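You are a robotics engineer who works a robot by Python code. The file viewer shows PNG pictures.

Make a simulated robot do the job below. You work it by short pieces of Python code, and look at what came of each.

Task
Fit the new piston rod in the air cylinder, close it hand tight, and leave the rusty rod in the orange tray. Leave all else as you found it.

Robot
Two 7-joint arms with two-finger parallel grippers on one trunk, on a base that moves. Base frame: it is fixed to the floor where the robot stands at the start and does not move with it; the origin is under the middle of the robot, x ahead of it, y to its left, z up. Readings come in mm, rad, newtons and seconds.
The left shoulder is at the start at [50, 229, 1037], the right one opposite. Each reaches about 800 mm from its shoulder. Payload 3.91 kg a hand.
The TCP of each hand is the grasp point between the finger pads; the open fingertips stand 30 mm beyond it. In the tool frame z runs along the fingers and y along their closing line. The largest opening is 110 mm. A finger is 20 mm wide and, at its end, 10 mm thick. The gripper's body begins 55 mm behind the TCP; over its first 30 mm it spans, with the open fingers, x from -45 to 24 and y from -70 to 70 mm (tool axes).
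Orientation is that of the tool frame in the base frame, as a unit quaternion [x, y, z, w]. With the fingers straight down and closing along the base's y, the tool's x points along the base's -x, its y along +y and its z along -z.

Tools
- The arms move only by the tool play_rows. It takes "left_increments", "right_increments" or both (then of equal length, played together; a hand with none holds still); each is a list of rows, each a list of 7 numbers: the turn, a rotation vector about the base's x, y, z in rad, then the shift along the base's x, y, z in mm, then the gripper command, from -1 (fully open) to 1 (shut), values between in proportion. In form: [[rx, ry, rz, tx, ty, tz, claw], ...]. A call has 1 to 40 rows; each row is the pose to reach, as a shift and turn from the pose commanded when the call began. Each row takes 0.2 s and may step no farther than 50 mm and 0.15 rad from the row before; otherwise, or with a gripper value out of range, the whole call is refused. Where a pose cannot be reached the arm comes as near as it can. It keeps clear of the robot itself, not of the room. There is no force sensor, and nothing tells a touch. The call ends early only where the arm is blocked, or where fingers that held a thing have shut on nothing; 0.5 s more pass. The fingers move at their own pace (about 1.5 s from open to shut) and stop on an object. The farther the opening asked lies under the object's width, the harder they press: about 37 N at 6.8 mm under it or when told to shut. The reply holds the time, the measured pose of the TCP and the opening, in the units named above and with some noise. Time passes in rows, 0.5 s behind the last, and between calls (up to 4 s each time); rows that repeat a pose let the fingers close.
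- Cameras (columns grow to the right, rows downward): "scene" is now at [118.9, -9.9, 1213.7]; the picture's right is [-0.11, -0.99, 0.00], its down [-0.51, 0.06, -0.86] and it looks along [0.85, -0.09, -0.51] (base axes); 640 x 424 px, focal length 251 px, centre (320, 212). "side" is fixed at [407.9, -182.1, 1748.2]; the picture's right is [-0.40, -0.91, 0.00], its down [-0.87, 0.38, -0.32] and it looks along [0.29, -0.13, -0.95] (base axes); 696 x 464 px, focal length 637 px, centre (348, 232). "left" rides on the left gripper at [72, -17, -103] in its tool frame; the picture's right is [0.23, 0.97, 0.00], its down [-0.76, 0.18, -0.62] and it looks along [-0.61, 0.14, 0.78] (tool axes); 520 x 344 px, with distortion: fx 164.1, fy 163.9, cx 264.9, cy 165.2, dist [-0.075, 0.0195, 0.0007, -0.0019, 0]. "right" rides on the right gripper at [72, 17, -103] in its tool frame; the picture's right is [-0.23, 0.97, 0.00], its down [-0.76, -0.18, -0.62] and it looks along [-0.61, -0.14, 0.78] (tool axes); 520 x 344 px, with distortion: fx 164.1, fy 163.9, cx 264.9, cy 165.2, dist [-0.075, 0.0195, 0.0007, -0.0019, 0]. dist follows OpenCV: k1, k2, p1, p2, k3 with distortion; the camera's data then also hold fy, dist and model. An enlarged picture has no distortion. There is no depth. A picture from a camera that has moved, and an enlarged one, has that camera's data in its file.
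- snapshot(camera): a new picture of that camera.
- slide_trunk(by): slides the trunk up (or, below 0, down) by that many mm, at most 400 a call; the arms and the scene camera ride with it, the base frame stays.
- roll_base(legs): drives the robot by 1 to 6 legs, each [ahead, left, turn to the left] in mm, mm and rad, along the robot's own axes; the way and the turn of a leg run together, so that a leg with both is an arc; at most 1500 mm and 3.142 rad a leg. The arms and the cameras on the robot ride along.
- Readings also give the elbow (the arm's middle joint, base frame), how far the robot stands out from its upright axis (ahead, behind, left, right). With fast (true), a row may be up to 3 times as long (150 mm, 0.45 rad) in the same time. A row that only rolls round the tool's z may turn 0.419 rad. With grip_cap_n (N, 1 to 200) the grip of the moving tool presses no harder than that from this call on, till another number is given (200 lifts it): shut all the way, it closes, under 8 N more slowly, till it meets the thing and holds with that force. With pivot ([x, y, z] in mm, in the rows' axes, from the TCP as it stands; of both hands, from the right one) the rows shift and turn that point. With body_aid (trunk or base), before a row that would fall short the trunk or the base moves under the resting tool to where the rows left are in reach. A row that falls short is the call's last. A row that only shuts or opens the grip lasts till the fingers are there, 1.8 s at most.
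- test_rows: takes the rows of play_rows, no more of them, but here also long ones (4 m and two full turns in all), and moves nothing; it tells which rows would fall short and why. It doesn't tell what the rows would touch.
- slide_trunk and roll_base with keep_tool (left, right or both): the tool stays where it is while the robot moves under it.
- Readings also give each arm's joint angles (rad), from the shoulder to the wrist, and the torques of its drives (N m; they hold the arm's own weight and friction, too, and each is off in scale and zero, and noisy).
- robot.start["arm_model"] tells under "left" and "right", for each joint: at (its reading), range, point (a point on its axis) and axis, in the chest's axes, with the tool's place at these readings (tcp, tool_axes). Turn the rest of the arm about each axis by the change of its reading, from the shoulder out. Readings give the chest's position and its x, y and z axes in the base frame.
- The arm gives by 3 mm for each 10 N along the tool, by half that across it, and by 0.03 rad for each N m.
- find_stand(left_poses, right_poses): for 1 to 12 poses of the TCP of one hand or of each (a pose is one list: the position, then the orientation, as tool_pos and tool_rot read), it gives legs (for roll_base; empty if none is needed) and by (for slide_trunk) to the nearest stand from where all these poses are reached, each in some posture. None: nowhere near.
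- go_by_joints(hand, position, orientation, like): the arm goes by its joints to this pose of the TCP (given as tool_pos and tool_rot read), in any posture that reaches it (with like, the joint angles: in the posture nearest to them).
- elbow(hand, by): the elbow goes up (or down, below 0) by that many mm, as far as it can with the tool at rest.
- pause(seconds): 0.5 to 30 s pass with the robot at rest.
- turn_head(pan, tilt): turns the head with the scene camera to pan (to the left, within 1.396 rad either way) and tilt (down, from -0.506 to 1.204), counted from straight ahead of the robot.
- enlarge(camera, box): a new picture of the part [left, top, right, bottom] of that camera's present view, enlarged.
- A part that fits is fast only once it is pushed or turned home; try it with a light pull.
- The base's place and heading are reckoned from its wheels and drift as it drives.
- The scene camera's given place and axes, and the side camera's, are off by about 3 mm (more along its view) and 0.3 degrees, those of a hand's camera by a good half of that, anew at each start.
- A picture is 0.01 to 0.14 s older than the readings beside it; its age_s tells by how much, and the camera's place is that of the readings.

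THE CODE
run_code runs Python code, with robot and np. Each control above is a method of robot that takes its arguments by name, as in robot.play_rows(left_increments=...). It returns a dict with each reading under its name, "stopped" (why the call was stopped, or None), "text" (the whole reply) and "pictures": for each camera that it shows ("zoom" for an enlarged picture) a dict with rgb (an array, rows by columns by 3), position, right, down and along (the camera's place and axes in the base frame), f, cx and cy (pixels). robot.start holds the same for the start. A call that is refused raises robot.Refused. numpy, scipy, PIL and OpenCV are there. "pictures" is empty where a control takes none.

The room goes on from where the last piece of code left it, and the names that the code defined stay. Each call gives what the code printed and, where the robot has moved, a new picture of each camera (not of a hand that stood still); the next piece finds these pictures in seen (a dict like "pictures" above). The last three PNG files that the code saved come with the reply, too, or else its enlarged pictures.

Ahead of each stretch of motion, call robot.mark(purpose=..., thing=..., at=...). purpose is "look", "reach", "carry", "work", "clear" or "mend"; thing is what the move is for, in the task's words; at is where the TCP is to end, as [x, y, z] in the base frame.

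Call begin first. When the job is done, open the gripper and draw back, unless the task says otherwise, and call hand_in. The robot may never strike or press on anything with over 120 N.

Request:
begin()

```text
The code runs in /workdir/runs/start0.
time: 0.0
left_tool_pos: [480.6, 13.9, 984.3]
left_tool_rot: [0.001, 1.0, -0.001, 0.0]
left_grip_width: 109.9
left_joint angles: [1.805, 0.218, -1.463, 1.358, -1.377, 1.772, -1.97]
left_joint torques: [17.79, 2.15, 3.97, 0.72, -0.07, 0.09, -0.1]
left_elbow: [351.7, 276.2, 1110.1]
right_tool_pos: [383.2, -437.9, 1006.7]
right_tool_rot: [0.0, 1.0, 0.0, 0.0]
right_grip_width: 110.0
right_joint angles: [-0.173, 2.014, 0.328, 1.735, 2.025, -1.623, 0.29]
right_joint torques: [8.0, 9.4, 4.64, -1.91, -0.07, 0.06, 0.05]
right_elbow: [93.3, -507.0, 1171.4]
trunk travel left (down, up): [-257.0, 246.0]
robot x, y, heading: [0.5, -1.0, 0.004]
stands out: [525.0, 295.0, 339.0, 574.0]
chest position: [0.6, 0.1, 1037.3]
chest axes: [[1.0, 0.0, 0.0], [0.0, 1.0, 0.0], [0.0, 0.0, 1.0]]
head pan, tilt: [-0.11, 0.539]
at 0 s; pictures: scene, right, left, side
```

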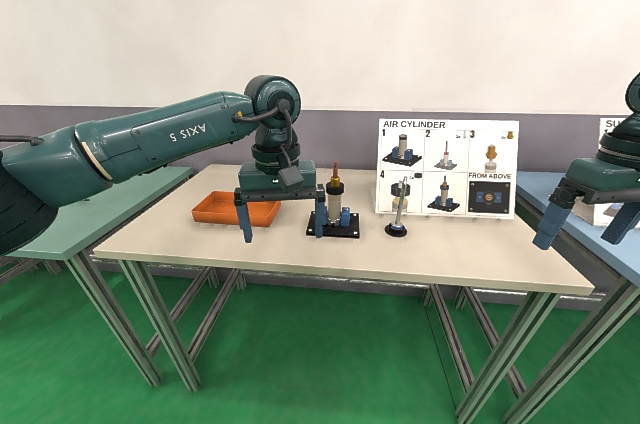

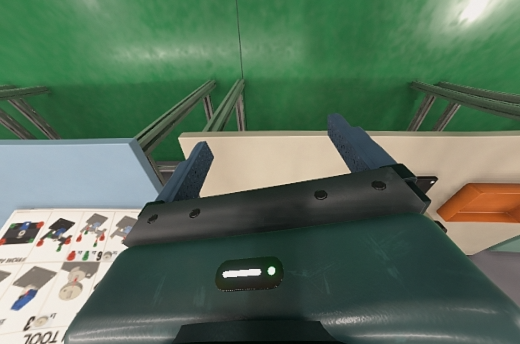

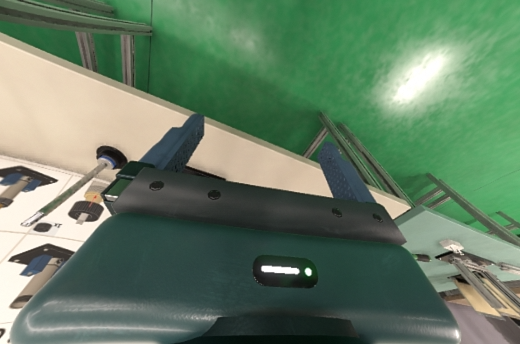

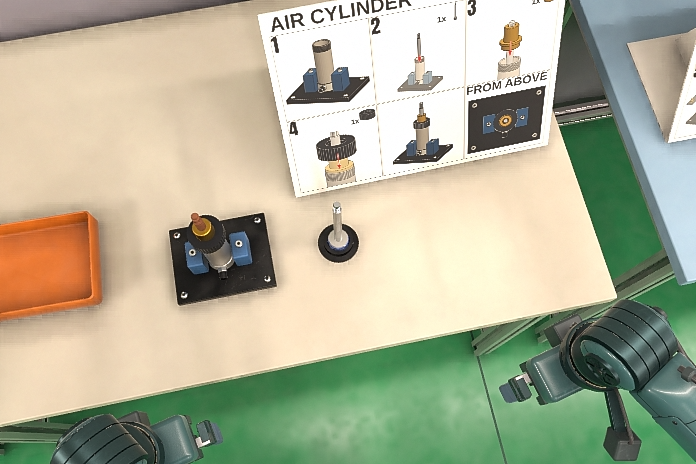

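```python
from PIL import Image
import pprint
def zoom(cam, box, name):
    r = robot.enlarge(camera=cam, box=box)
    p = r['pictures']['zoom']
    Image.fromarray(p['rgb']).save(name)
    return p
print(robot.start.keys())
pprint.pprint(robot.start['arm_model'])
z1=zoom('scene',[370,112,522,222],'a.png')
z2=zoom('side',[250,0,570,205],'b.png')
z3=zoom('side',[160,190,370,320],'c.png')
print({k:v for k,v in z1.items() if k!='rgb'}, z1['rgb'].shape)
```

```text
dict_keys(['stopped', 'text', 'time', 'left_tool_pos', 'left_tool_rot', 'left_grip_width', 'left_joint angles', 'left_joint torques', 'left_elbow', 'right_tool_pos', 'right_tool_rot', 'right_grip_width', 'right_joint angles', 'right_joint torques', 'right_elbow', 'trunk travel left (down, up)', 'robot x, y, heading', 'stands out', 'chest position', 'chest axes', 'head pan, tilt', 'pictures', 'arm_model'])
{'left': {'at': [1.80502,
                 0.21834,
                 -1.46346,
                 1.35734,
                 -1.37689,
                 1.77099,
                 -1.97048],
          'axis': [[0.0, -1.0, 0.0],
                   [-0.2321, 0.0, 0.9727],
                   [-0.9496, -0.2166, -0.2266],
                   [0.2533, -0.1047, -0.9617],
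                   [-0.3815, 0.9028, -0.1987],
                   [0.9211, 0.3892, -0.0001],
                   [0.0002, -0.0001, 1.0]],
          'point': [[50.0, 164.6, 0.0],
                    [50.0, 229.0, 0.0],
                    [138.3, 249.1, 21.1],
                    [348.1, 276.7, 73.3],
                    [402.5, 198.4, 96.2],
                    [480.3, 14.3, 136.7],
                    [480.3, 14.3, 81.7]],
          'range': [[-1.15192, 2.96706],
                    [-0.40143, 2.56563],
                    [-2.56563, 2.56563],
                    [0.03491, 2.51327],
                    [-2.86234, 2.86234],
                    [-2.00713, 2.00713],
                    [-3.00197, 3.00197]],
          'slides': [False, False, False, False, False, False, False],
          'tcp': [480.3, 14.3, -53.3],
          'tool_axes': [[-1.0, -0.0002, 0.0002],
                        [-0.0002, 1.0, 0.0001],
                        [-0.0002, 0.0001, -1.0]]},
 'right': {'at': [-0.17314,
                  2.01446,
                  0.32847,
                  1.73556,
                  2.02441,
                  -1.62385,
                  0.28885],
           'axis': [[0.0, -1.0, 0.0],
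                    [-0.9851, 0.0, 0.1722],
                    [0.0739, -0.9032, 0.4229],
                    [-0.1707, 0.4063, 0.8977],
                    [0.9571, 0.2848, 0.053],
                    [0.2852, -0.9585, -0.0001],
                    [0.0001, 0.0001, -1.0]],
           'point': [[50.0, -164.6, 0.0],
                     [50.0, -229.0, 0.0],
                     [56.9, -313.0, 39.3],
                     [92.6, -506.2, 133.6],
                     [189.1, -496.2, 147.4],
                     [384.4, -438.1, 158.2],
                     [384.4, -438.1, 103.2]],
           'range': [[-1.15192, 2.96706],
                     [-0.40143, 2.56563],
                     [-2.56563, 2.56563],
                     [0.03491, 2.51327],
                     [-2.86234, 2.86234],
                     [-2.00713, 2.00713],
                     [-3.00197, 3.00197]],
           'slides': [False, False, False, False, False, False, False],
           'tcp': [384.4, -438.1, -31.8],
           'tool_axes': [[-1.0, -0.0003, -0.0001],
                         [-0.0003, 1.0, 0.0001],
                         [0.0001, 0.0001, -1.0]]}}
{'position': array([ 118.9,   -9.9, 1213.7]), 'right': array([-0.1097, -0.994 ,  0.    ]), 'down': array([-0.5104,  0.0563, -0.8581]), 'along': array([ 0.8529, -0.0941, -0.5135]), 'f': 966.9, 'cx': -165.7, 'cy': 385.5, 'age_s': 0.073} (424, 640, 3)
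at 0 s; pictures: a.png, b.png, c.png
```

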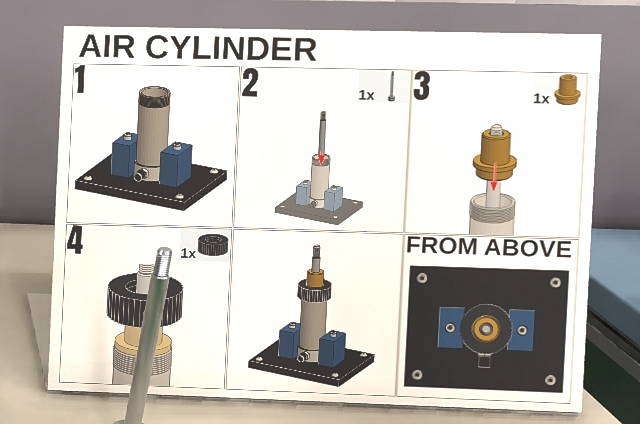

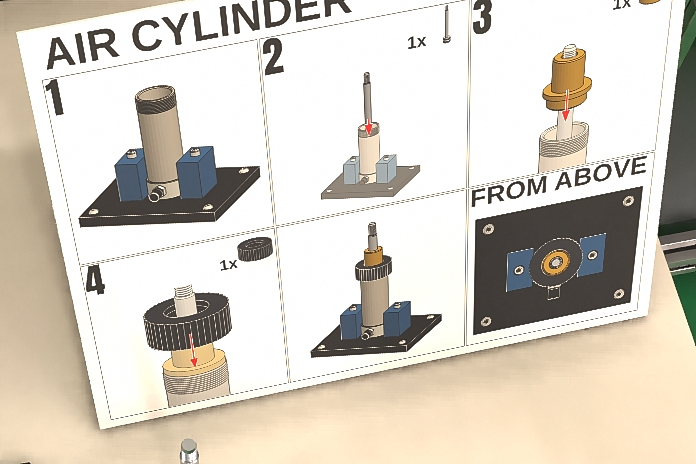

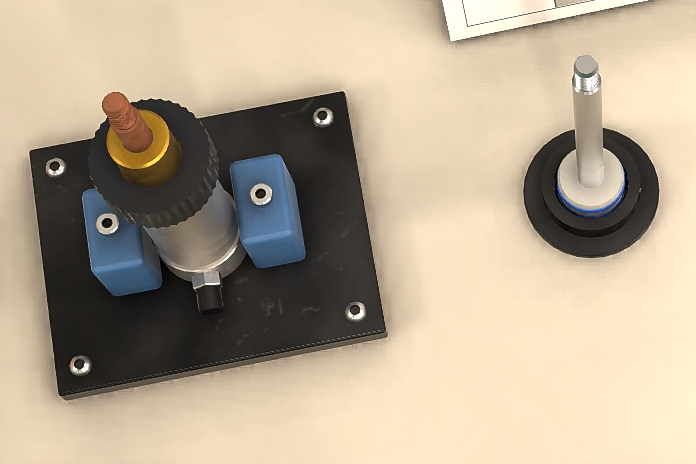

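```python
zs1=zoom('scene',[280,155,400,245],'a.png')
zs2=zoom('scene',[350,170,455,245],'b.png')
zs3=zoom('side',[160,200,280,280],'c.png')
for z in (zs1,zs2,zs3):print({k:v for k,v in z.items() if k!='rgb'}, z['rgb'].shape)
```

```text
{'position': array([ 118.9,   -9.9, 1213.7]), 'right': array([-0.1097, -0.994 ,  0.    ]), 'down': array([-0.5104,  0.0563, -0.8581]), 'along': array([ 0.8529, -0.0941, -0.5135]), 'f': 1181.7, 'cx': 225.8, 'cy': 268.5, 'age_s': 0.073} (424, 640, 3)
{'position': array([ 118.9,   -9.9, 1213.7]), 'right': array([-0.1097, -0.994 ,  0.    ]), 'down': array([-0.5104,  0.0563, -0.8581]), 'along': array([ 0.8529, -0.0941, -0.5135]), 'f': 1418.1, 'cx': -146.4, 'cy': 237.4, 'age_s': 0.073} (424, 640, 3)
{'position': array([ 407.9, -182.1, 1748.2]), 'right': array([-0.4048, -0.9144,  0.    ]), 'down': array([-0.8667,  0.3837, -0.3188]), 'along': array([ 0.2915, -0.1291, -0.9478]), 'f': 3697.0, 'cx': 1090.4, 'cy': 185.6, 'age_s': 0.072} (464, 696, 3)
at 0 s; pictures: a.png, b.png, c.png
```

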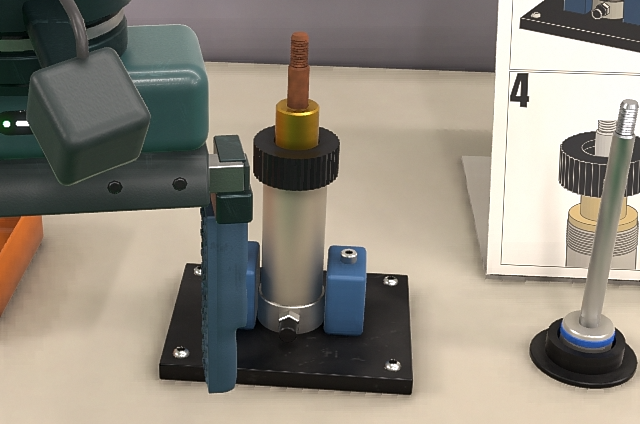

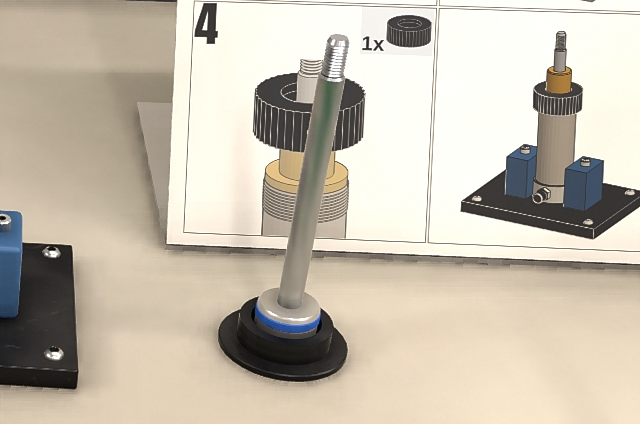

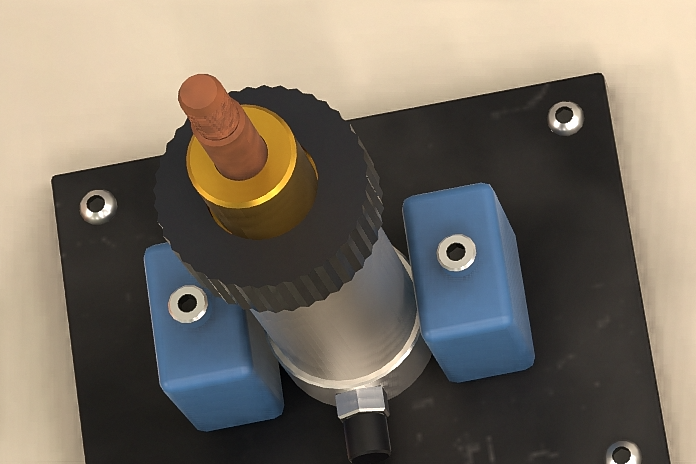

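```python
_=zoom('scene',[455,125,530,175],'a.png')
_=zoom('side',[280,110,396,190],'b.png')
_=zoom('side',[365,10,481,100],'c.png')
```

```text
at 0 s; pictures: a.png, b.png, c.png
```

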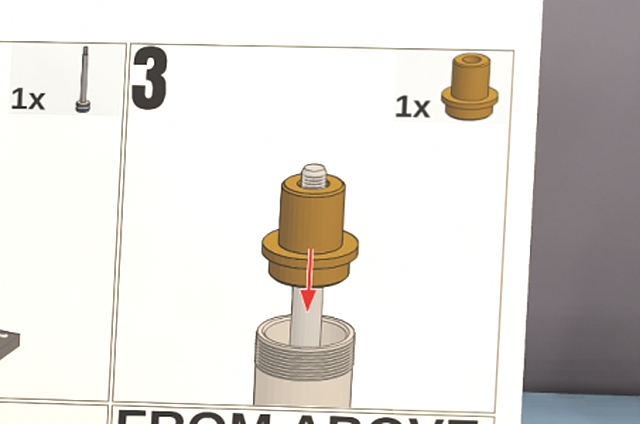

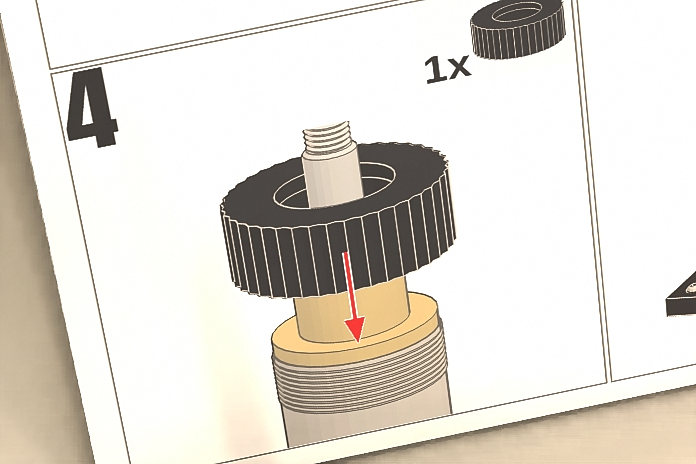

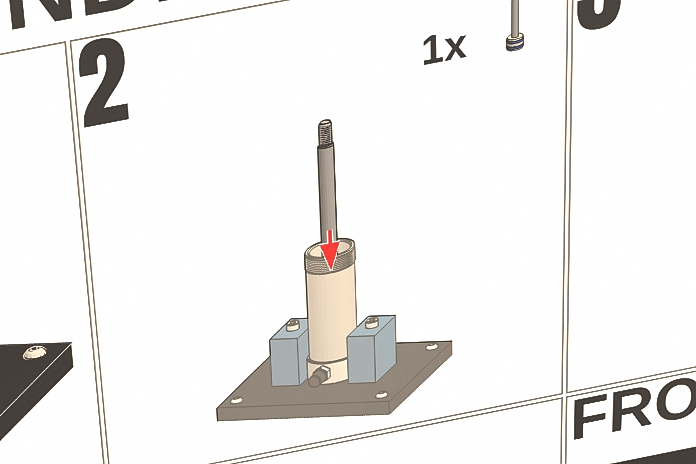

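```python
import cv2
from scipy.spatial.transform import Rotation as R
np.set_printoptions(precision=2, suppress=True, linewidth=150)
def ray(p,u,v):
    if 'dist' in p and p['dist'] is not None and np.any(np.array(p['dist'])!=0):
        K=np.array([[p['f'],0,p['cx']],[0,p.get('fy',p['f']),p['cy']],[0,0,1.]])
        x,y=cv2.undistortPoints(np.array([[[u,v]]],float),K,np.array(p['dist'],float))[0,0]
    else:
        x=(u-p['cx'])/p['f'];y=(v-p['cy'])/p.get('fy',p['f'])
    d=np.array(p['right'])*x+np.array(p['down'])*y+np.array(p['along'])
    return np.array(p['position'],float),d/np.linalg.norm(d)
def tri(*obs):
    A=np.zeros((3,3));b=np.zeros(3);rs=[]
    for p,u,v in obs:
        o,d=ray(p,u,v);M=np.eye(3)-np.outer(d,d);A+=M;b+=M@o;rs.append((o,M))
    X=np.linalg.solve(A,b)
    return X,[round(float(np.linalg.norm(M@(X-o))),2) for o,M in rs]
def onz(p,u,v,z):
    o,d=ray(p,u,v);return o+d*(z-o[2])/d[2]
def proj(p,X):
    X=np.atleast_2d(np.array(X,float))-np.array(p['position'])
    c=np.stack([X@np.array(p['right']),X@np.array(p['down']),X@np.array(p['along'])],1)
    K=np.array([[p['f'],0,p['cx']],[0,p.get('fy',p['f']),p['cy']],[0,0,1.]])
    d=np.array(p['dist'],float) if p.get('dist') is not None else np.zeros(5)
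    return cv2.projectPoints(c,np.zeros(3),np.zeros(3),K,d)[0][:,0].squeeze()
print('rod top',tri((zs1,300,36),(zs3,201,92)))
print('bush top',tri((zs1,297.5,106),(zs3,241.5,157)))
print('BR',tri((zs1,390,280),(z3,323,116)))
print('FR',tri((zs1,393,363),(z3,356,311)))
print('FL',tri((zs1,181,351),(z3,80,364)))
print('BL',tri((zs1,199,269),(z3,55,166)))
print('blue screw',tri((zs1,349,254),(z3,260.5,194)))
print('plate corner FR top',tri((zs1,412,378),(z3,386,333)))
print('plate corner FL top',tri((zs1,160,365),(z3,59,395)))
print('plate corner FL bot',tri((zs1,160,380),(z3,64,401)))
print('new rod top',tri((zs2,337.5,38),(z3,586,65)))
print('new piston top',tri((zs2,289.5,304),(z3,591,179)))
zn=zoom('side',[280,192,396,272],'a.png')
zt=zoom('side',[0,190,200,330],'b.png')
zt2=zoom('scene',[180,175,300,245],'c.png')
```

```text
rod top (array([ 739.65, -118.11,  988.1 ]), [1.72, 1.72])
bush top (array([ 738.99, -117.81,  946.61]), [1.82, 1.82])
BR (array([ 773.45, -190.2 ,  804.08]), [1.76, 1.76])
FR (array([ 677.89, -169.56,  805.89]), [1.85, 1.85])
FL (array([706.31, -45.49, 804.35]), [2.0, 2.0])
BL (array([801.49, -65.56, 804.02]), [1.48, 1.48])
blue screw (array([ 732.23, -151.34,  850.49]), [2.1, 2.1])
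plate corner FR top (array([ 663.11, -177.9 ,  804.86]), [1.43, 1.43])
plate corner FL top (array([697.38, -31.86, 801.47]), [2.29, 2.29])
plate corner FL bot (array([697.05, -31.42, 790.69]), [2.41, 2.41])
new rod top (array([ 690.26, -292.48,  961.06]), [1.39, 1.39])
new piston top (array([ 688.91, -292.36,  817.42]), [1.89, 1.89])
at 0 s; pictures: a.png, b.png, c.png
```

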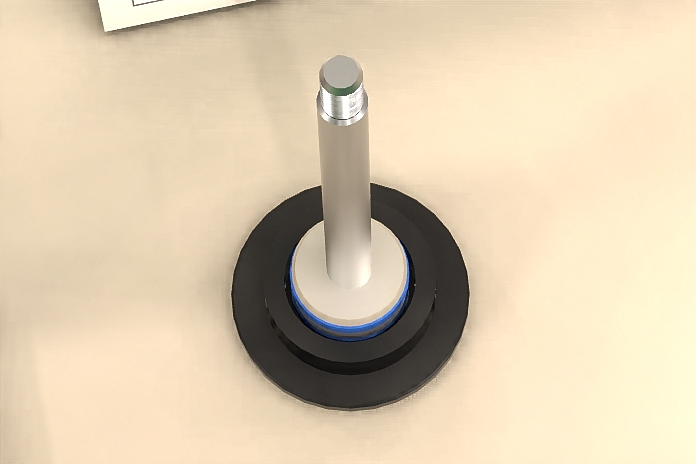

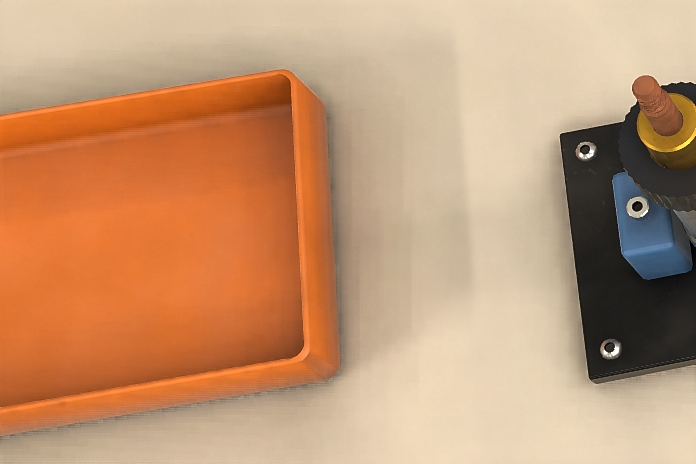

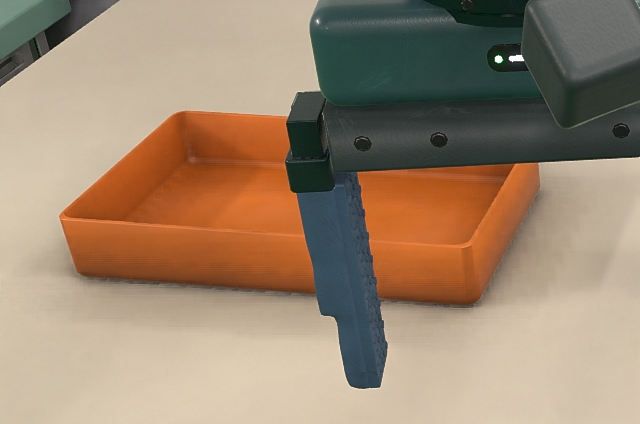

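```python
S0=robot.start['pictures']['scene'];D0=robot.start['pictures']['side']
print('tray rim FR',tri((zt,305,361),(zt2,470,246)))
print('tray bot FR',tri((zt,337,376),(zt2,476,303)))
zr=tri((zt,305,361),(zt2,470,246))[0][2]
print('rim BR',onz(zt,291,72,zr),'rim FL',onz(zt2,62,216,zr),'rim BL',onz(zt2,180,112,zr))
print('table corner',tri((S0,594,287),(D0,617,298)))
print('table edge',onz(D0,0,421,790),onz(D0,617,298,790),onz(S0,93,249,790))
print('sheet BL',tri((z1,48,389),(z2,101,428)),'TL',tri((z1,64,27),(z2,17,32)),'BR',tri((z1,582,411),(z2,648,315)))
def circ(c,r,n=72):
    t=np.linspace(0,2*np.pi,n);return np.array(c)+np.stack([r*np.cos(t),r*np.sin(t),0*t],1)
def overlay(p,circs,name,s=2,crop=None,pts=[]):
    im=cv2.resize(p['rgb'],None,fx=s,fy=s,interpolation=cv2.INTER_CUBIC).copy()
    for c,r in circs:
        q=(proj(p,circ(c,r))+0.5)*s-0.5
        for a in q: cv2.circle(im,(int(round(a[0])),int(round(a[1]))),1,(0,255,0),-1)
    for X in pts:
        a=(proj(p,X)+0.5)*s-0.5
        cv2.drawMarker(im,(int(round(a[0])),int(round(a[1]))),(255,0,255),cv2.MARKER_CROSS,14,1)
    if crop: im=im[crop[1]*s:crop[3]*s,crop[0]*s:crop[2]*s]
    Image.fromarray(im).save(name)
zc=robot.enlarge(camera='scene',box=[283,158,389,228])['pictures']['zoom']
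cx,cy=739.3,-116.3
overlay(zc,[((cx,cy,988),4),((cx,cy,946.6),12.3),((cx,cy,923),25.3),((cx,cy,905),25.3),((cx,cy,803),20)],'a.png',s=3,crop=[200,0,420,300])
```

```text
tray rim FR (array([746.32,  74.51, 832.17]), [3.16, 3.16])
tray bot FR (array([747.94,  74.72, 793.64]), [2.5, 2.5])
rim BR [881.05  44.52 832.17] rim FL [801.94 300.57 832.17] rim BL [930.78 268.   832.17]
table corner (array([ 437.33, -646.09,  791.94]), [0.92, 0.92])
table edge [642.79 262.75 790.  ] [ 438.11 -646.41  790.  ] [699.34 528.83 790.  ]
sheet BL (array([ 788.  , -261.79,  796.23]), [1.77, 1.77]) TL (array([ 938.19, -291.22, 1056.51]), [1.7, 1.7]) BR (array([ 704.12, -675.32,  798.51]), [1.68, 1.68])
at 0 s; pictures: a.png
```

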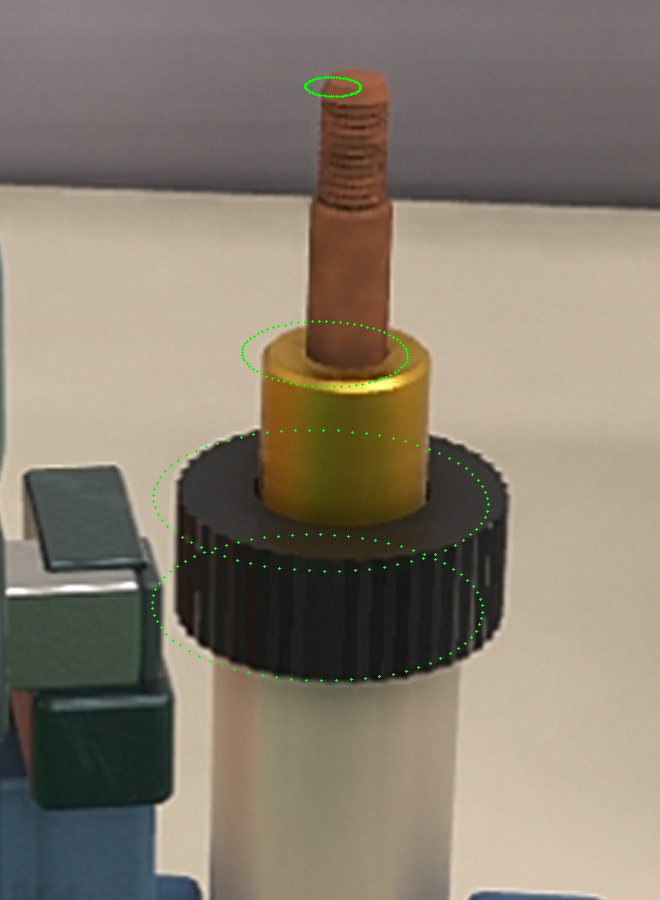

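```python
from scipy.optimize import least_squares
AM=robot.start['arm_model']
def fk(h,q,full=False):
    m=AM[h];Rm=np.eye(3);t=np.zeros(3);pts=[]
    for i in range(7):
        a=np.array(m['axis'][i]);a=a/np.linalg.norm(a);p=np.array(m['point'][i])
        pts.append(Rm@p+t)
        Ri=R.from_rotvec(a*(q[i]-m['at'][i])).as_matrix()
        t=Rm@(p-Ri@p)+t;Rm=Rm@Ri
    P=Rm@np.array(m['tcp'])+t;O=Rm@np.array(m['tool_axes']).T
    return (P,O,np.array(pts)) if full else (P,O)
for h in ('left','right'):
    P,O,pts=fk(h,AM[h]['at'],True);print(h,P,np.linalg.norm(pts[3]-pts[1]),np.linalg.norm(pts[5]-pts[3]),np.linalg.norm(P-pts[5]))
    P,O,pts=fk(h,[0]*7,True);print(P,O,pts)
DOWN=R.from_quat([0,1,0,0])
def Rz(a):return R.from_rotvec([0,0,a])
def pose(p,r):return list(map(float,p))+list(map(float,r.as_quat()))
print(robot.find_stand(left_poses=[pose([739,-118,960],DOWN),pose([739,-118,1100],DOWN),pose([830,120,830],DOWN)],right_poses=[pose([739,-118,937],DOWN),pose([739,-118,1100],DOWN),pose([690,-292,940],DOWN),pose([610,-220,822],DOWN)])['text'])
```

```text
left [480.3  14.3 -53.3] 310.6634674370323 300.5830334533205 190.0
[  50.1   228.86 -799.93] [[-1. -0.  0.]
 [-0.  1. -0.]
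 [-0. -0. -1.]] [[  50.    164.6     0.  ]
 [  50.    229.      0.  ]
 [  50.03  228.96  -92.98]
 [  70.02  228.89 -310.02]
 [  50.02  228.93 -406.01]
 [  50.06  228.89 -609.93]
 [  50.06  228.88 -664.93]]
right [ 384.4 -438.1  -31.8] 310.65022131007726 300.6493139855802 190.0
[  50.18 -229.02 -799.99] [[-1.  0.  0.]
 [ 0.  1.  0.]
 [-0.  0. -1.]] [[  50.   -164.6     0.  ]
 [  50.   -229.      0.  ]
 [  50.04 -228.98  -93.  ]
 [  70.07 -229.04 -310.  ]
 [  50.14 -229.02 -405.95]
 [  50.15 -229.01 -609.99]
 [  50.16 -229.02 -664.99]]
legs: [[375.0, -75.0, 0.0]]
by: 100.0
at 0 s; pictures: scene, side
```

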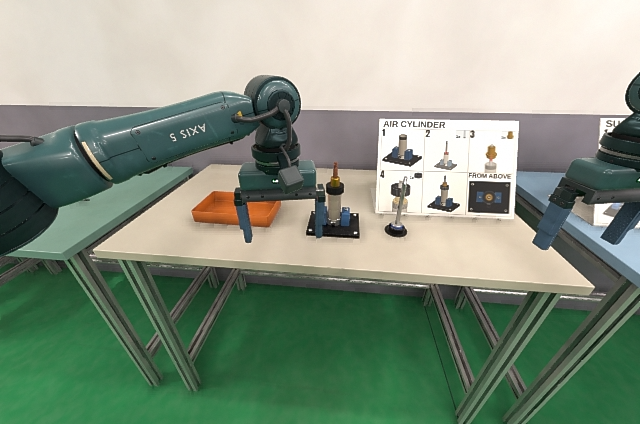

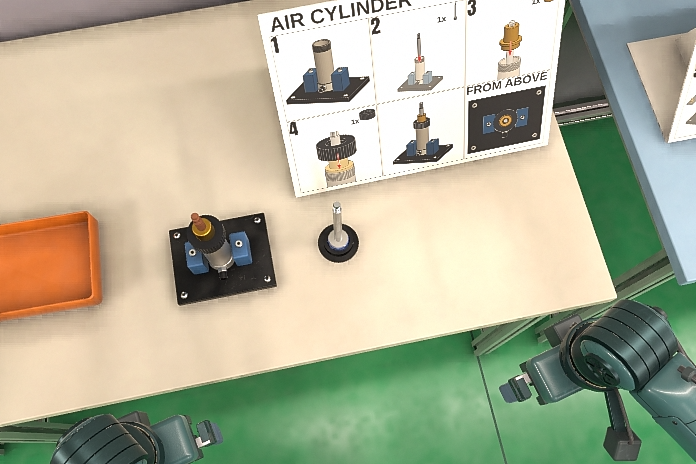

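```python
def Z(cam,u,v,k=6):
    W,H={'scene':(640,424),'side':(696,464),'left':(520,344),'right':(520,344)}[cam]
    w,h=W/k,H/k
    l=min(max(u-w/2,0),W-w);t=min(max(v-h/2,0),H-h)
    return robot.enlarge(camera=cam,box=[int(round(l)),int(round(t)),int(round(l+w)),int(round(t+h))])['pictures']['zoom']
def save(p,name,s=1):
    im=p['rgb'] if isinstance(p,dict) else p
    if s!=1: im=cv2.resize(im,None,fx=s,fy=s,interpolation=cv2.INTER_CUBIC)
    Image.fromarray(im).save(name)
s_cyl_lo=Z('scene',335,210);s_rod=Z('scene',400,206);s_cyl_hi=zc
d_cyl=Z('side',218,245);d_rod=Z('side',338,232)
overlay(s_rod,[((689.5,-293.8,961),4),((689.5,-293.8,942),6),((689.5,-293.8,817.4),15.5),((689.5,-293.8,790),30)],'a.png',s=3,crop=[200,0,420,424])
robot.mark(purpose='look',thing='air cylinder',at=[480.6,13.9,984.3])
r=robot.turn_head(pan=0.05,tilt=0.92)
robot.mark(purpose='reach',thing='ring nut of the air cylinder',at=[739.5,-118,937])
r=robot.slide_trunk(by=100);print(r['text'])
```

```text
time: 3.0
left_tool_pos: [480.3, 14.0, 1082.7]
left_tool_rot: [0.0, 1.0, 0.0, 0.0]
left_grip_width: 109.9
left_joint angles: [1.805, 0.218, -1.464, 1.36, -1.377, 1.77, -1.969]
left_joint torques: [18.47, 1.52, 4.12, 0.56, 0.04, 0.22, -0.13]
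left_elbow: [349.3, 276.6, 1208.8]
right_tool_pos: [383.6, -438.9, 1104.5]
right_tool_rot: [0.0, 1.0, 0.0, 0.0]
right_grip_width: 110.0
right_joint angles: [-0.175, 2.011, 0.33, 1.737, 2.021, -1.625, 0.29]
right_joint torques: [8.35, 9.8, 4.97, -1.9, 0.05, 0.02, 0.0]
right_elbow: [94.6, -509.4, 1269.0]
trunk travel left (down, up): [-357.0, 146.0]
robot x, y, heading: [0.5, -1.0, 0.004]
stands out: [525.0, 295.0, 339.0, 574.0]
chest position: [0.3, -1.2, 1137.9]
chest axes: [[1.0, 0.0, -0.0002], [0.0, 1.0, 0.0001], [0.0002, -0.0001, 1.0]]
head pan, tilt: [0.051, 0.92]
at 3 s; pictures: scene, right, left, side, a.png
```

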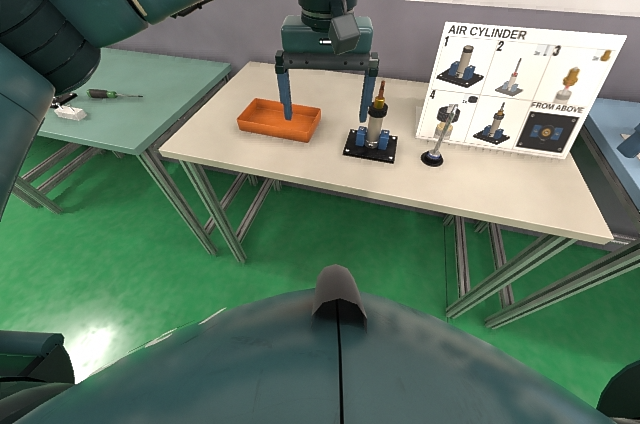

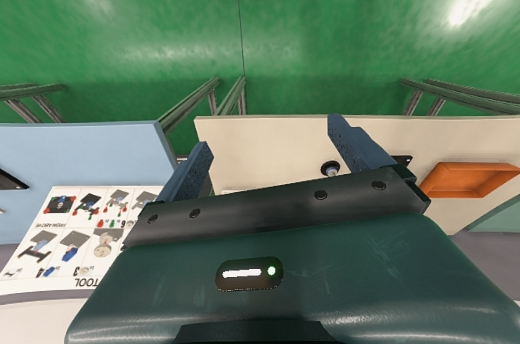

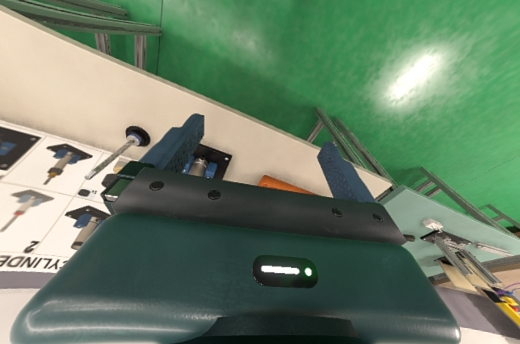

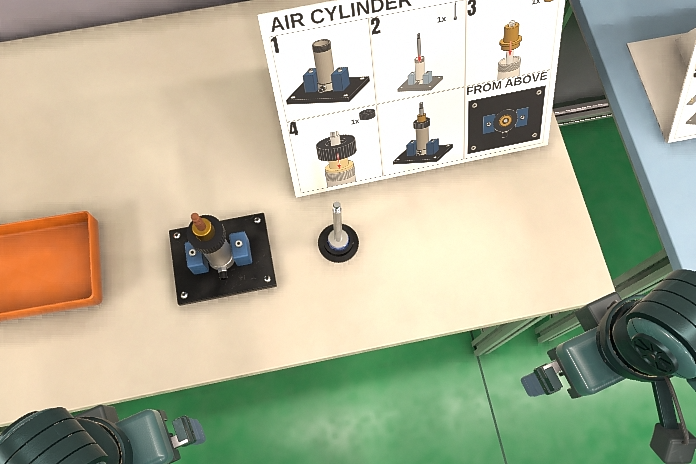

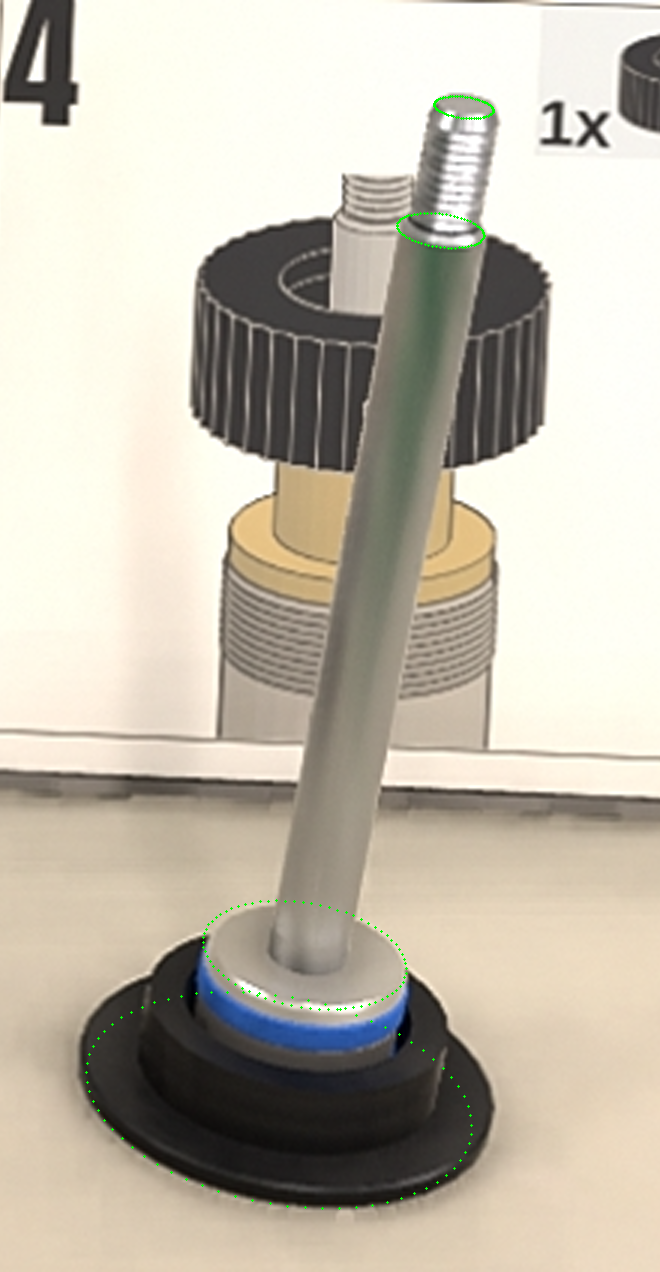

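```python
st=r
S1=seen['scene']
s1_cyl=Z('scene',377,112);s1_cyl2=Z('scene',372,140);s1_rod=Z('scene',440,135)
print({k:v for k,v in S1.items() if k!='rgb'})
def ik(h,P,Rm,q0,chest,head):
    Rb=Rz(head).as_matrix();Pc=Rb.T@(np.array(P,float)-chest);Oc=Rb.T@Rm.as_matrix()
    lo,hi=np.array(AM[h]['range']).T
    def f(q):
        p,o=fk(h,q)
        return np.r_[p-Pc,200*R.from_matrix(o@Oc.T).as_rotvec(),0.3*(q-q0)]
    s=least_squares(f,np.clip(q0,lo+1e-3,hi-1e-3),bounds=(lo,hi))
    return s.x,np.linalg.norm(s.fun[:6]),Rb@fk(h,s.x,True)[2][3]+chest
hd=-0.22;ch=Rz(hd).apply([325,15,1138])
print(ch)
TD=Rz(hd)*DOWN
q=np.array(st['left_joint angles'])
def Rv(ax,a):return R.from_rotvec(np.array(ax,float)*a)
for nm,P,Rm in [('above',[739.5,-118,1040],TD),('nut',[739.5,-118,937],TD),('nut table',[665,15,823],TD),('newrod',[689.5,-293,950],TD),('newrod up',[689.5,-293,1090],TD),('over',[739.5,-118,1090],TD)]:
    q,e,el=ik('left',P,Rm,q,ch,hd);print(nm,q,round(e,1),el)
q1=ik('left',[665,15,823],TD,np.array(st['left_joint angles']),ch,hd)[0]
for az in (-0.22,-0.7,-1.2,-1.79):
  for tl in (0.785,1.05):
    G=Rz(az)*Rv([0,1,0],-tl)*DOWN
    f=G.apply([0,0,1]);q=q1
    L=Rz(hd-np.pi/2)*Rv([0,1,0],np.pi/2-tl)*DOWN
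    print('az',az,'tilt',tl,f,L.apply([0,0,1]))
    for nm,P,Rm in [('grasp',np.array([739.5,-118,955])-20*f,G),('up',np.array([739.5,-118,1075])-20*f,G),('lay',np.array([828,120,810])-20*L.apply([0,0,1]),L)]:
        q,e,el=ik('left',P,Rm,q,ch,hd);print('  ',nm,q,round(e,1),el)
q=np.array(st['right_joint angles'])
for nm,P,Rm in [('above',[739.5,-118,1060],TD),('bush',[739.5,-118,955],TD)]:
    q,e,el=ik('right',P,Rm,q,ch,hd);print(nm,q,round(e,1),el)
```

```text
{'position': array([ 104. ,    3.6, 1282.1]), 'right': array([ 0.05, -1.  , -0.  ]), 'down': array([-0.79, -0.04, -0.61]), 'along': array([ 0.61,  0.03, -0.8 ]), 'f': 250.8, 'cx': 320.0, 'cy': 212.0, 'age_s': 0.091}
[ 320.44  -56.29 1138.  ]
above [ 1.74  0.36 -1.48  1.71 -1.39  1.69 -1.77] 0.0 [ 724.59  179.57 1190.06]
nut [ 1.58  0.37 -1.61  1.75 -1.57  1.53 -1.76] 0.0 [ 728.79  182.19 1138.87]
nut table [ 1.37  0.78 -1.82  2.21 -1.93  1.35 -1.65] 0.0 [ 686.45  305.86 1085.85]
newrod [ 1.55 -0.21 -1.54  1.21 -1.61  1.6  -1.72] 0.0 [ 691.86    7.49 1131.85]
newrod up [ 1.79 -0.26 -1.35  1.08 -1.46  1.81 -1.76] 0.0 [ 677.8    -1.86 1206.06]
over [ 1.72  0.32 -1.3   1.64 -1.4   1.87 -1.77] 0.0 [ 725.78  167.54 1187.02]
az -0.22 tilt 0.785 [ 0.69 -0.15 -0.71] [ 0.15  0.69 -0.71]
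   grasp [ 1.57  0.37 -1.7   2.24 -2.4   1.72 -1.28] 0.0 [ 728.82  181.62 1134.35]
   up [ 1.77  0.37 -1.42  2.21 -2.07  1.82 -1.41] 0.0 [ 722.59  185.23 1198.26]
   lay [ 1.8   0.25 -2.57  1.8  -1.79  1.41 -3.  ] 61.0 [ 725.28  154.2  1191.19]
az -0.22 tilt 1.05 [ 0.85 -0.19 -0.5 ] [ 0.11  0.49 -0.87]
   grasp [ 1.5   0.31 -1.83  2.3  -2.77  1.86 -1.2 ] 0.0 [ 728.58  166.32 1111.51]
   up [ 1.69  0.34 -1.5   2.33 -2.42  1.94 -1.35] 0.0 [ 727.2   172.68 1175.22]
   lay [ 1.88  0.38 -2.57  1.9  -1.87  1.21 -3.  ] 65.6 [ 718.29  198.18 1210.84]
az -0.7 tilt 0.785 [ 0.54 -0.46 -0.71] [ 0.15  0.69 -0.71]
   grasp [ 1.53  0.64 -1.67  2.34 -2.45  1.28 -1.78] 0.0 [ 709.82  265.44 1125.95]
   up [ 1.77  0.64 -1.43  2.3  -2.01  1.37 -1.9 ] 0.0 [ 704.62  266.12 1192.66]
   lay [ 1.8   0.25 -2.57  1.8  -1.79  1.41 -3.  ] 61.0 [ 725.28  154.2  1191.19]
az -0.7 tilt 1.05 [ 0.66 -0.56 -0.5 ] [ 0.11  0.49 -0.87]
   grasp [ 1.6   0.65 -1.91  2.42 -2.86  1.23 -1.5 ] 6.3 [ 708.96  268.33 1138.9 ]
   up [ 1.88  0.7  -1.68  2.46 -2.41  1.23 -1.62] 0.0 [ 692.88  283.48 1211.74]
   lay [ 1.88  0.38 -2.57  1.9  -1.87  1.21 -3.  ] 65.6 [ 718.29  198.18 1210.84]
az -1.2 tilt 0.785 [ 0.26 -0.66 -0.71] [ 0.15  0.69 -0.71]
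   grasp [ 1.54  0.84 -1.67  2.24 -2.08  0.8  -2.53] 0.0 [ 683.17  319.86 1129.09]
   up [ 1.77  0.83 -1.47  2.21 -1.67  0.98 -2.63] 0.0 [ 680.25  318.3  1184.02]
   lay [ 1.8   0.25 -2.57  1.8  -1.79  1.41 -3.  ] 61.0 [ 725.28  154.2  1191.19]
az -1.2 tilt 1.05 [ 0.31 -0.81 -0.5 ] [ 0.11  0.49 -0.87]
   grasp [ 1.42  0.95 -1.71  2.3  -2.53  0.53 -2.3 ] 0.0 [ 660.91  348.65 1105.  ]
   up [ 1.73  0.96 -1.58  2.33 -1.98  0.66 -2.48] 0.0 [ 658.58  351.84 1169.2 ]
   lay [ 1.88  0.38 -2.57  1.9  -1.87  1.21 -3.  ] 65.6 [ 718.29  198.18 1210.84]
az -1.79 tilt 0.785 [-0.15 -0.69 -0.71] [ 0.15  0.69 -0.71]
   grasp [ 2.22  0.47 -2.57  1.95 -2.86 -0.39 -1.8 ] 12.2 [ 676.6   232.65 1294.28]
   up [ 2.52  0.45 -2.57  1.91 -2.86 -0.64 -1.56] 17.9 [ 620.7   238.62 1359.66]
   lay [ 1.8   0.25 -2.57  1.8  -1.79  1.41 -3.  ] 61.0 [ 725.28  154.2  1191.19]
az -1.79 tilt 1.05 [-0.19 -0.85 -0.5 ] [ 0.11  0.49 -0.87]
   grasp [ 2.03  0.68 -2.44  1.93 -2.86 -0.46 -1.97] 0.0 [ 684.85  285.16 1234.61]
   up [ 2.39  0.65 -2.49  1.95 -2.84 -0.61 -1.7 ] 0.0 [ 638.7   289.76 1312.69]
   lay [ 1.88  0.38 -2.57  1.9  -1.87  1.21 -3.  ] 65.6 [ 718.29  198.18 1210.84]
above [-1.15  2.57  1.43  1.95  1.91 -1.22  1.35] 95.1 [ 528.53 -493.44 1245.69]
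bush [-1.15  2.57  1.17  2.03  1.79 -0.95  1.36] 106.9 [ 529.62 -494.9  1240.69]
at 3 s; pictures: 024_zoom.png, 025_zoom.png, 026_zoom.png
```

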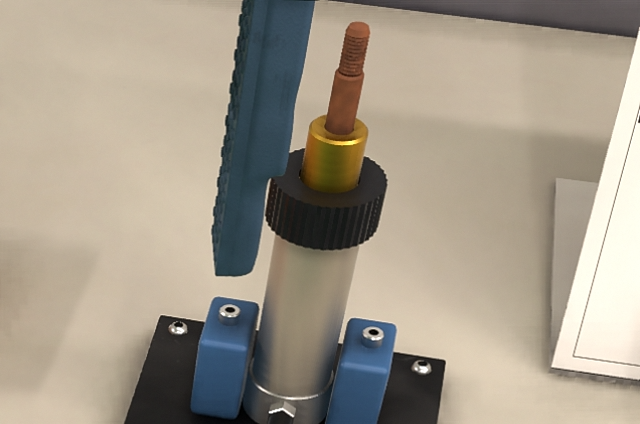

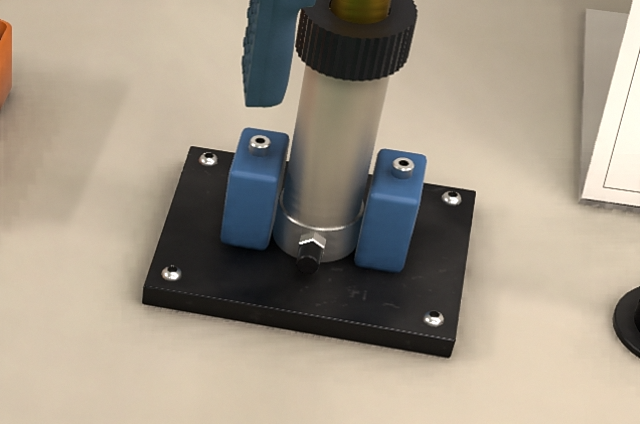

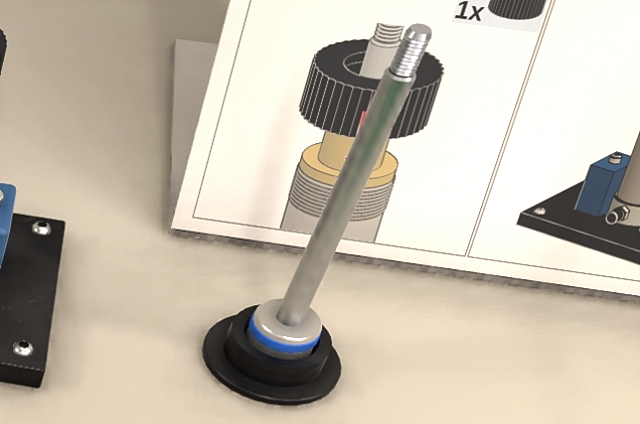

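```python
robot.mark(purpose='reach',thing='ring nut of the air cylinder',at=[739.5,-118,937])
r=robot.roll_base(legs=[[315,-65,-0.224]]);print(r['text']);st=r
```

```text
time: 5.5
left_tool_pos: [781.5, -195.1, 1083.9]
left_tool_rot: [0.11, 0.994, 0.0, 0.0]
left_grip_width: 109.9
left_joint angles: [1.805, 0.218, -1.464, 1.358, -1.377, 1.772, -1.97]
left_joint torques: [17.8, 2.6, 4.01, 0.76, -0.06, 0.1, -0.1]
left_elbow: [708.5, 87.8, 1213.0]
right_tool_pos: [588.0, -615.0, 1105.4]
right_tool_rot: [0.111, 0.994, 0.0, 0.0]
right_grip_width: 110.0
right_joint angles: [-0.173, 2.012, 0.332, 1.737, 2.023, -1.627, 0.29]
right_joint torques: [7.89, 8.98, 4.62, -1.87, 0.0, 0.07, 0.06]
right_elbow: [288.7, -615.7, 1267.6]
trunk travel left (down, up): [-357.0, 146.0]
robot x, y, heading: [310.0, -103.2, -0.222]
stands out: [525.0, 295.0, 339.0, 574.0]
chest position: [311.6, -104.4, 1137.5]
chest axes: [[0.9753, -0.2207, -0.0002], [0.2207, 0.9753, 0.0001], [0.0002, -0.0001, 1.0]]
head pan, tilt: [0.051, 0.92]
at 5 s; pictures: scene, right, left, side
```

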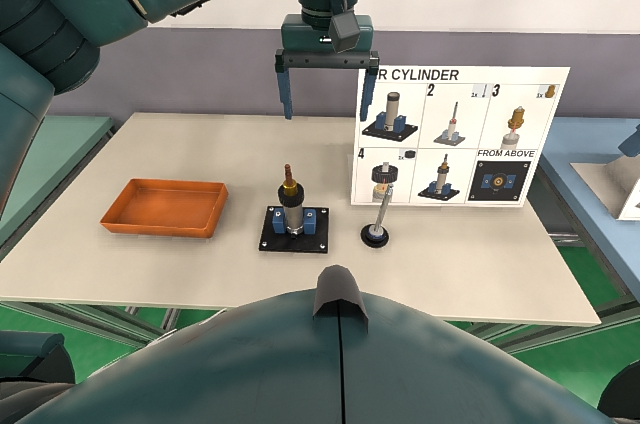

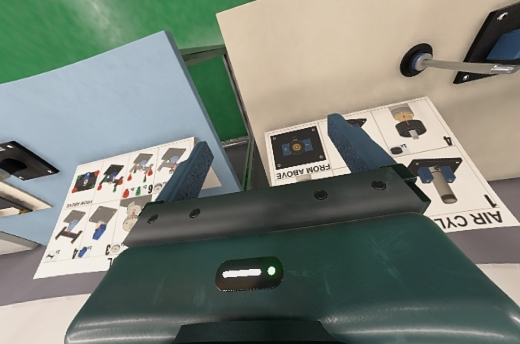

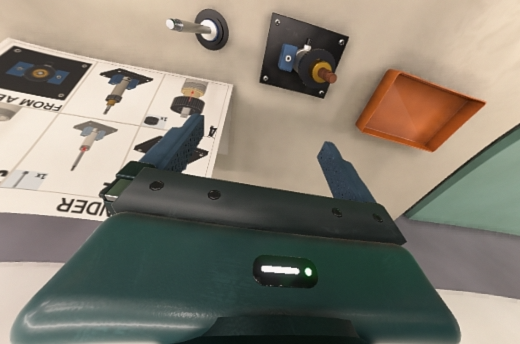

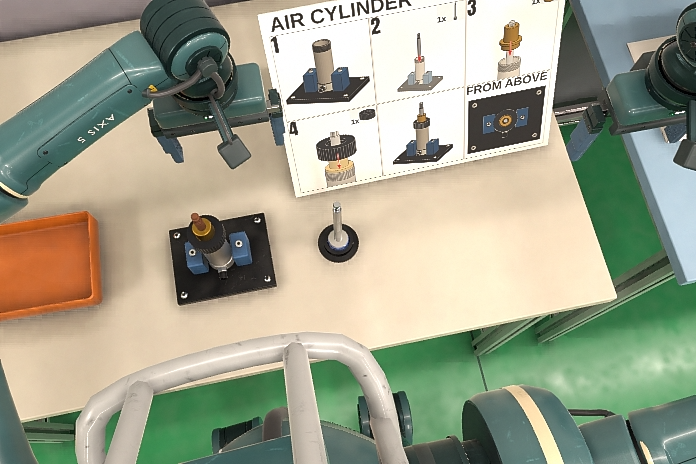

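```python
S2=seen['scene'];L2=seen['left'];R2=seen['right']
s2_cyl=Z('scene',292,207,4);l2_cyl=Z('left',308,55,3.5);r2_rod=Z('right',465,55,3.5)
save(s2_cyl,'a.png',2);save(l2_cyl,'b.png',2);save(r2_rod,'c.png',2)
np.set_printoptions(precision=4)
for z in (s2_cyl,l2_cyl,r2_rod,L2):print({k:v for k,v in z.items() if k!='rgb'}, z['rgb'].shape)
np.set_printoptions(precision=2)
```

```text
{'position': array([ 412.1, -122.4, 1282.1]), 'right': array([-0.171 , -0.9853, -0.0001]), 'down': array([-0.7834,  0.136 , -0.6064]), 'along': array([ 0.5975, -0.1037, -0.7951]), 'f': 1003.3, 'cx': 432.0, 'cy': 232.0, 'age_s': 0.066} (424, 640, 3)
{'position': array([ 707.2, -196.2, 1187.6]), 'right': array([-0.0067,  1.    ,  0.0002]), 'down': array([0.7825, 0.005 , 0.6226]), 'along': array([ 0.6226,  0.0044, -0.7826]), 'f': 514.5, 'cx': 111.3, 'cy': 541.2, 'age_s': 0.068} (347, 520, 3)
{'position': array([ 521.8, -584.7, 1209.5]), 'right': array([ 0.4375,  0.8992, -0.0007]), 'down': array([ 0.7031, -0.3417,  0.6235]), 'along': array([ 0.5605, -0.2733, -0.7818]), 'f': 525.1, 'cx': -353.3, 'cy': 551.4, 'age_s': 0.089} (347, 520, 3)
{'position': array([ 707.2, -196.2, 1187.6]), 'right': array([-0.0067,  1.    ,  0.0002]), 'down': array([0.7825, 0.005 , 0.6226]), 'along': array([ 0.6226,  0.0044, -0.7826]), 'f': 164.1, 'cx': 264.9, 'cy': 165.2, 'fy': 163.9, 'dist': array([-0.075 ,  0.0195,  0.0007, -0.0019,  0.    ]), 'model': 'radial', 'age_s': 0.068} (344, 520, 3)
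at 5 s; pictures: a.png, b.png, c.png
```

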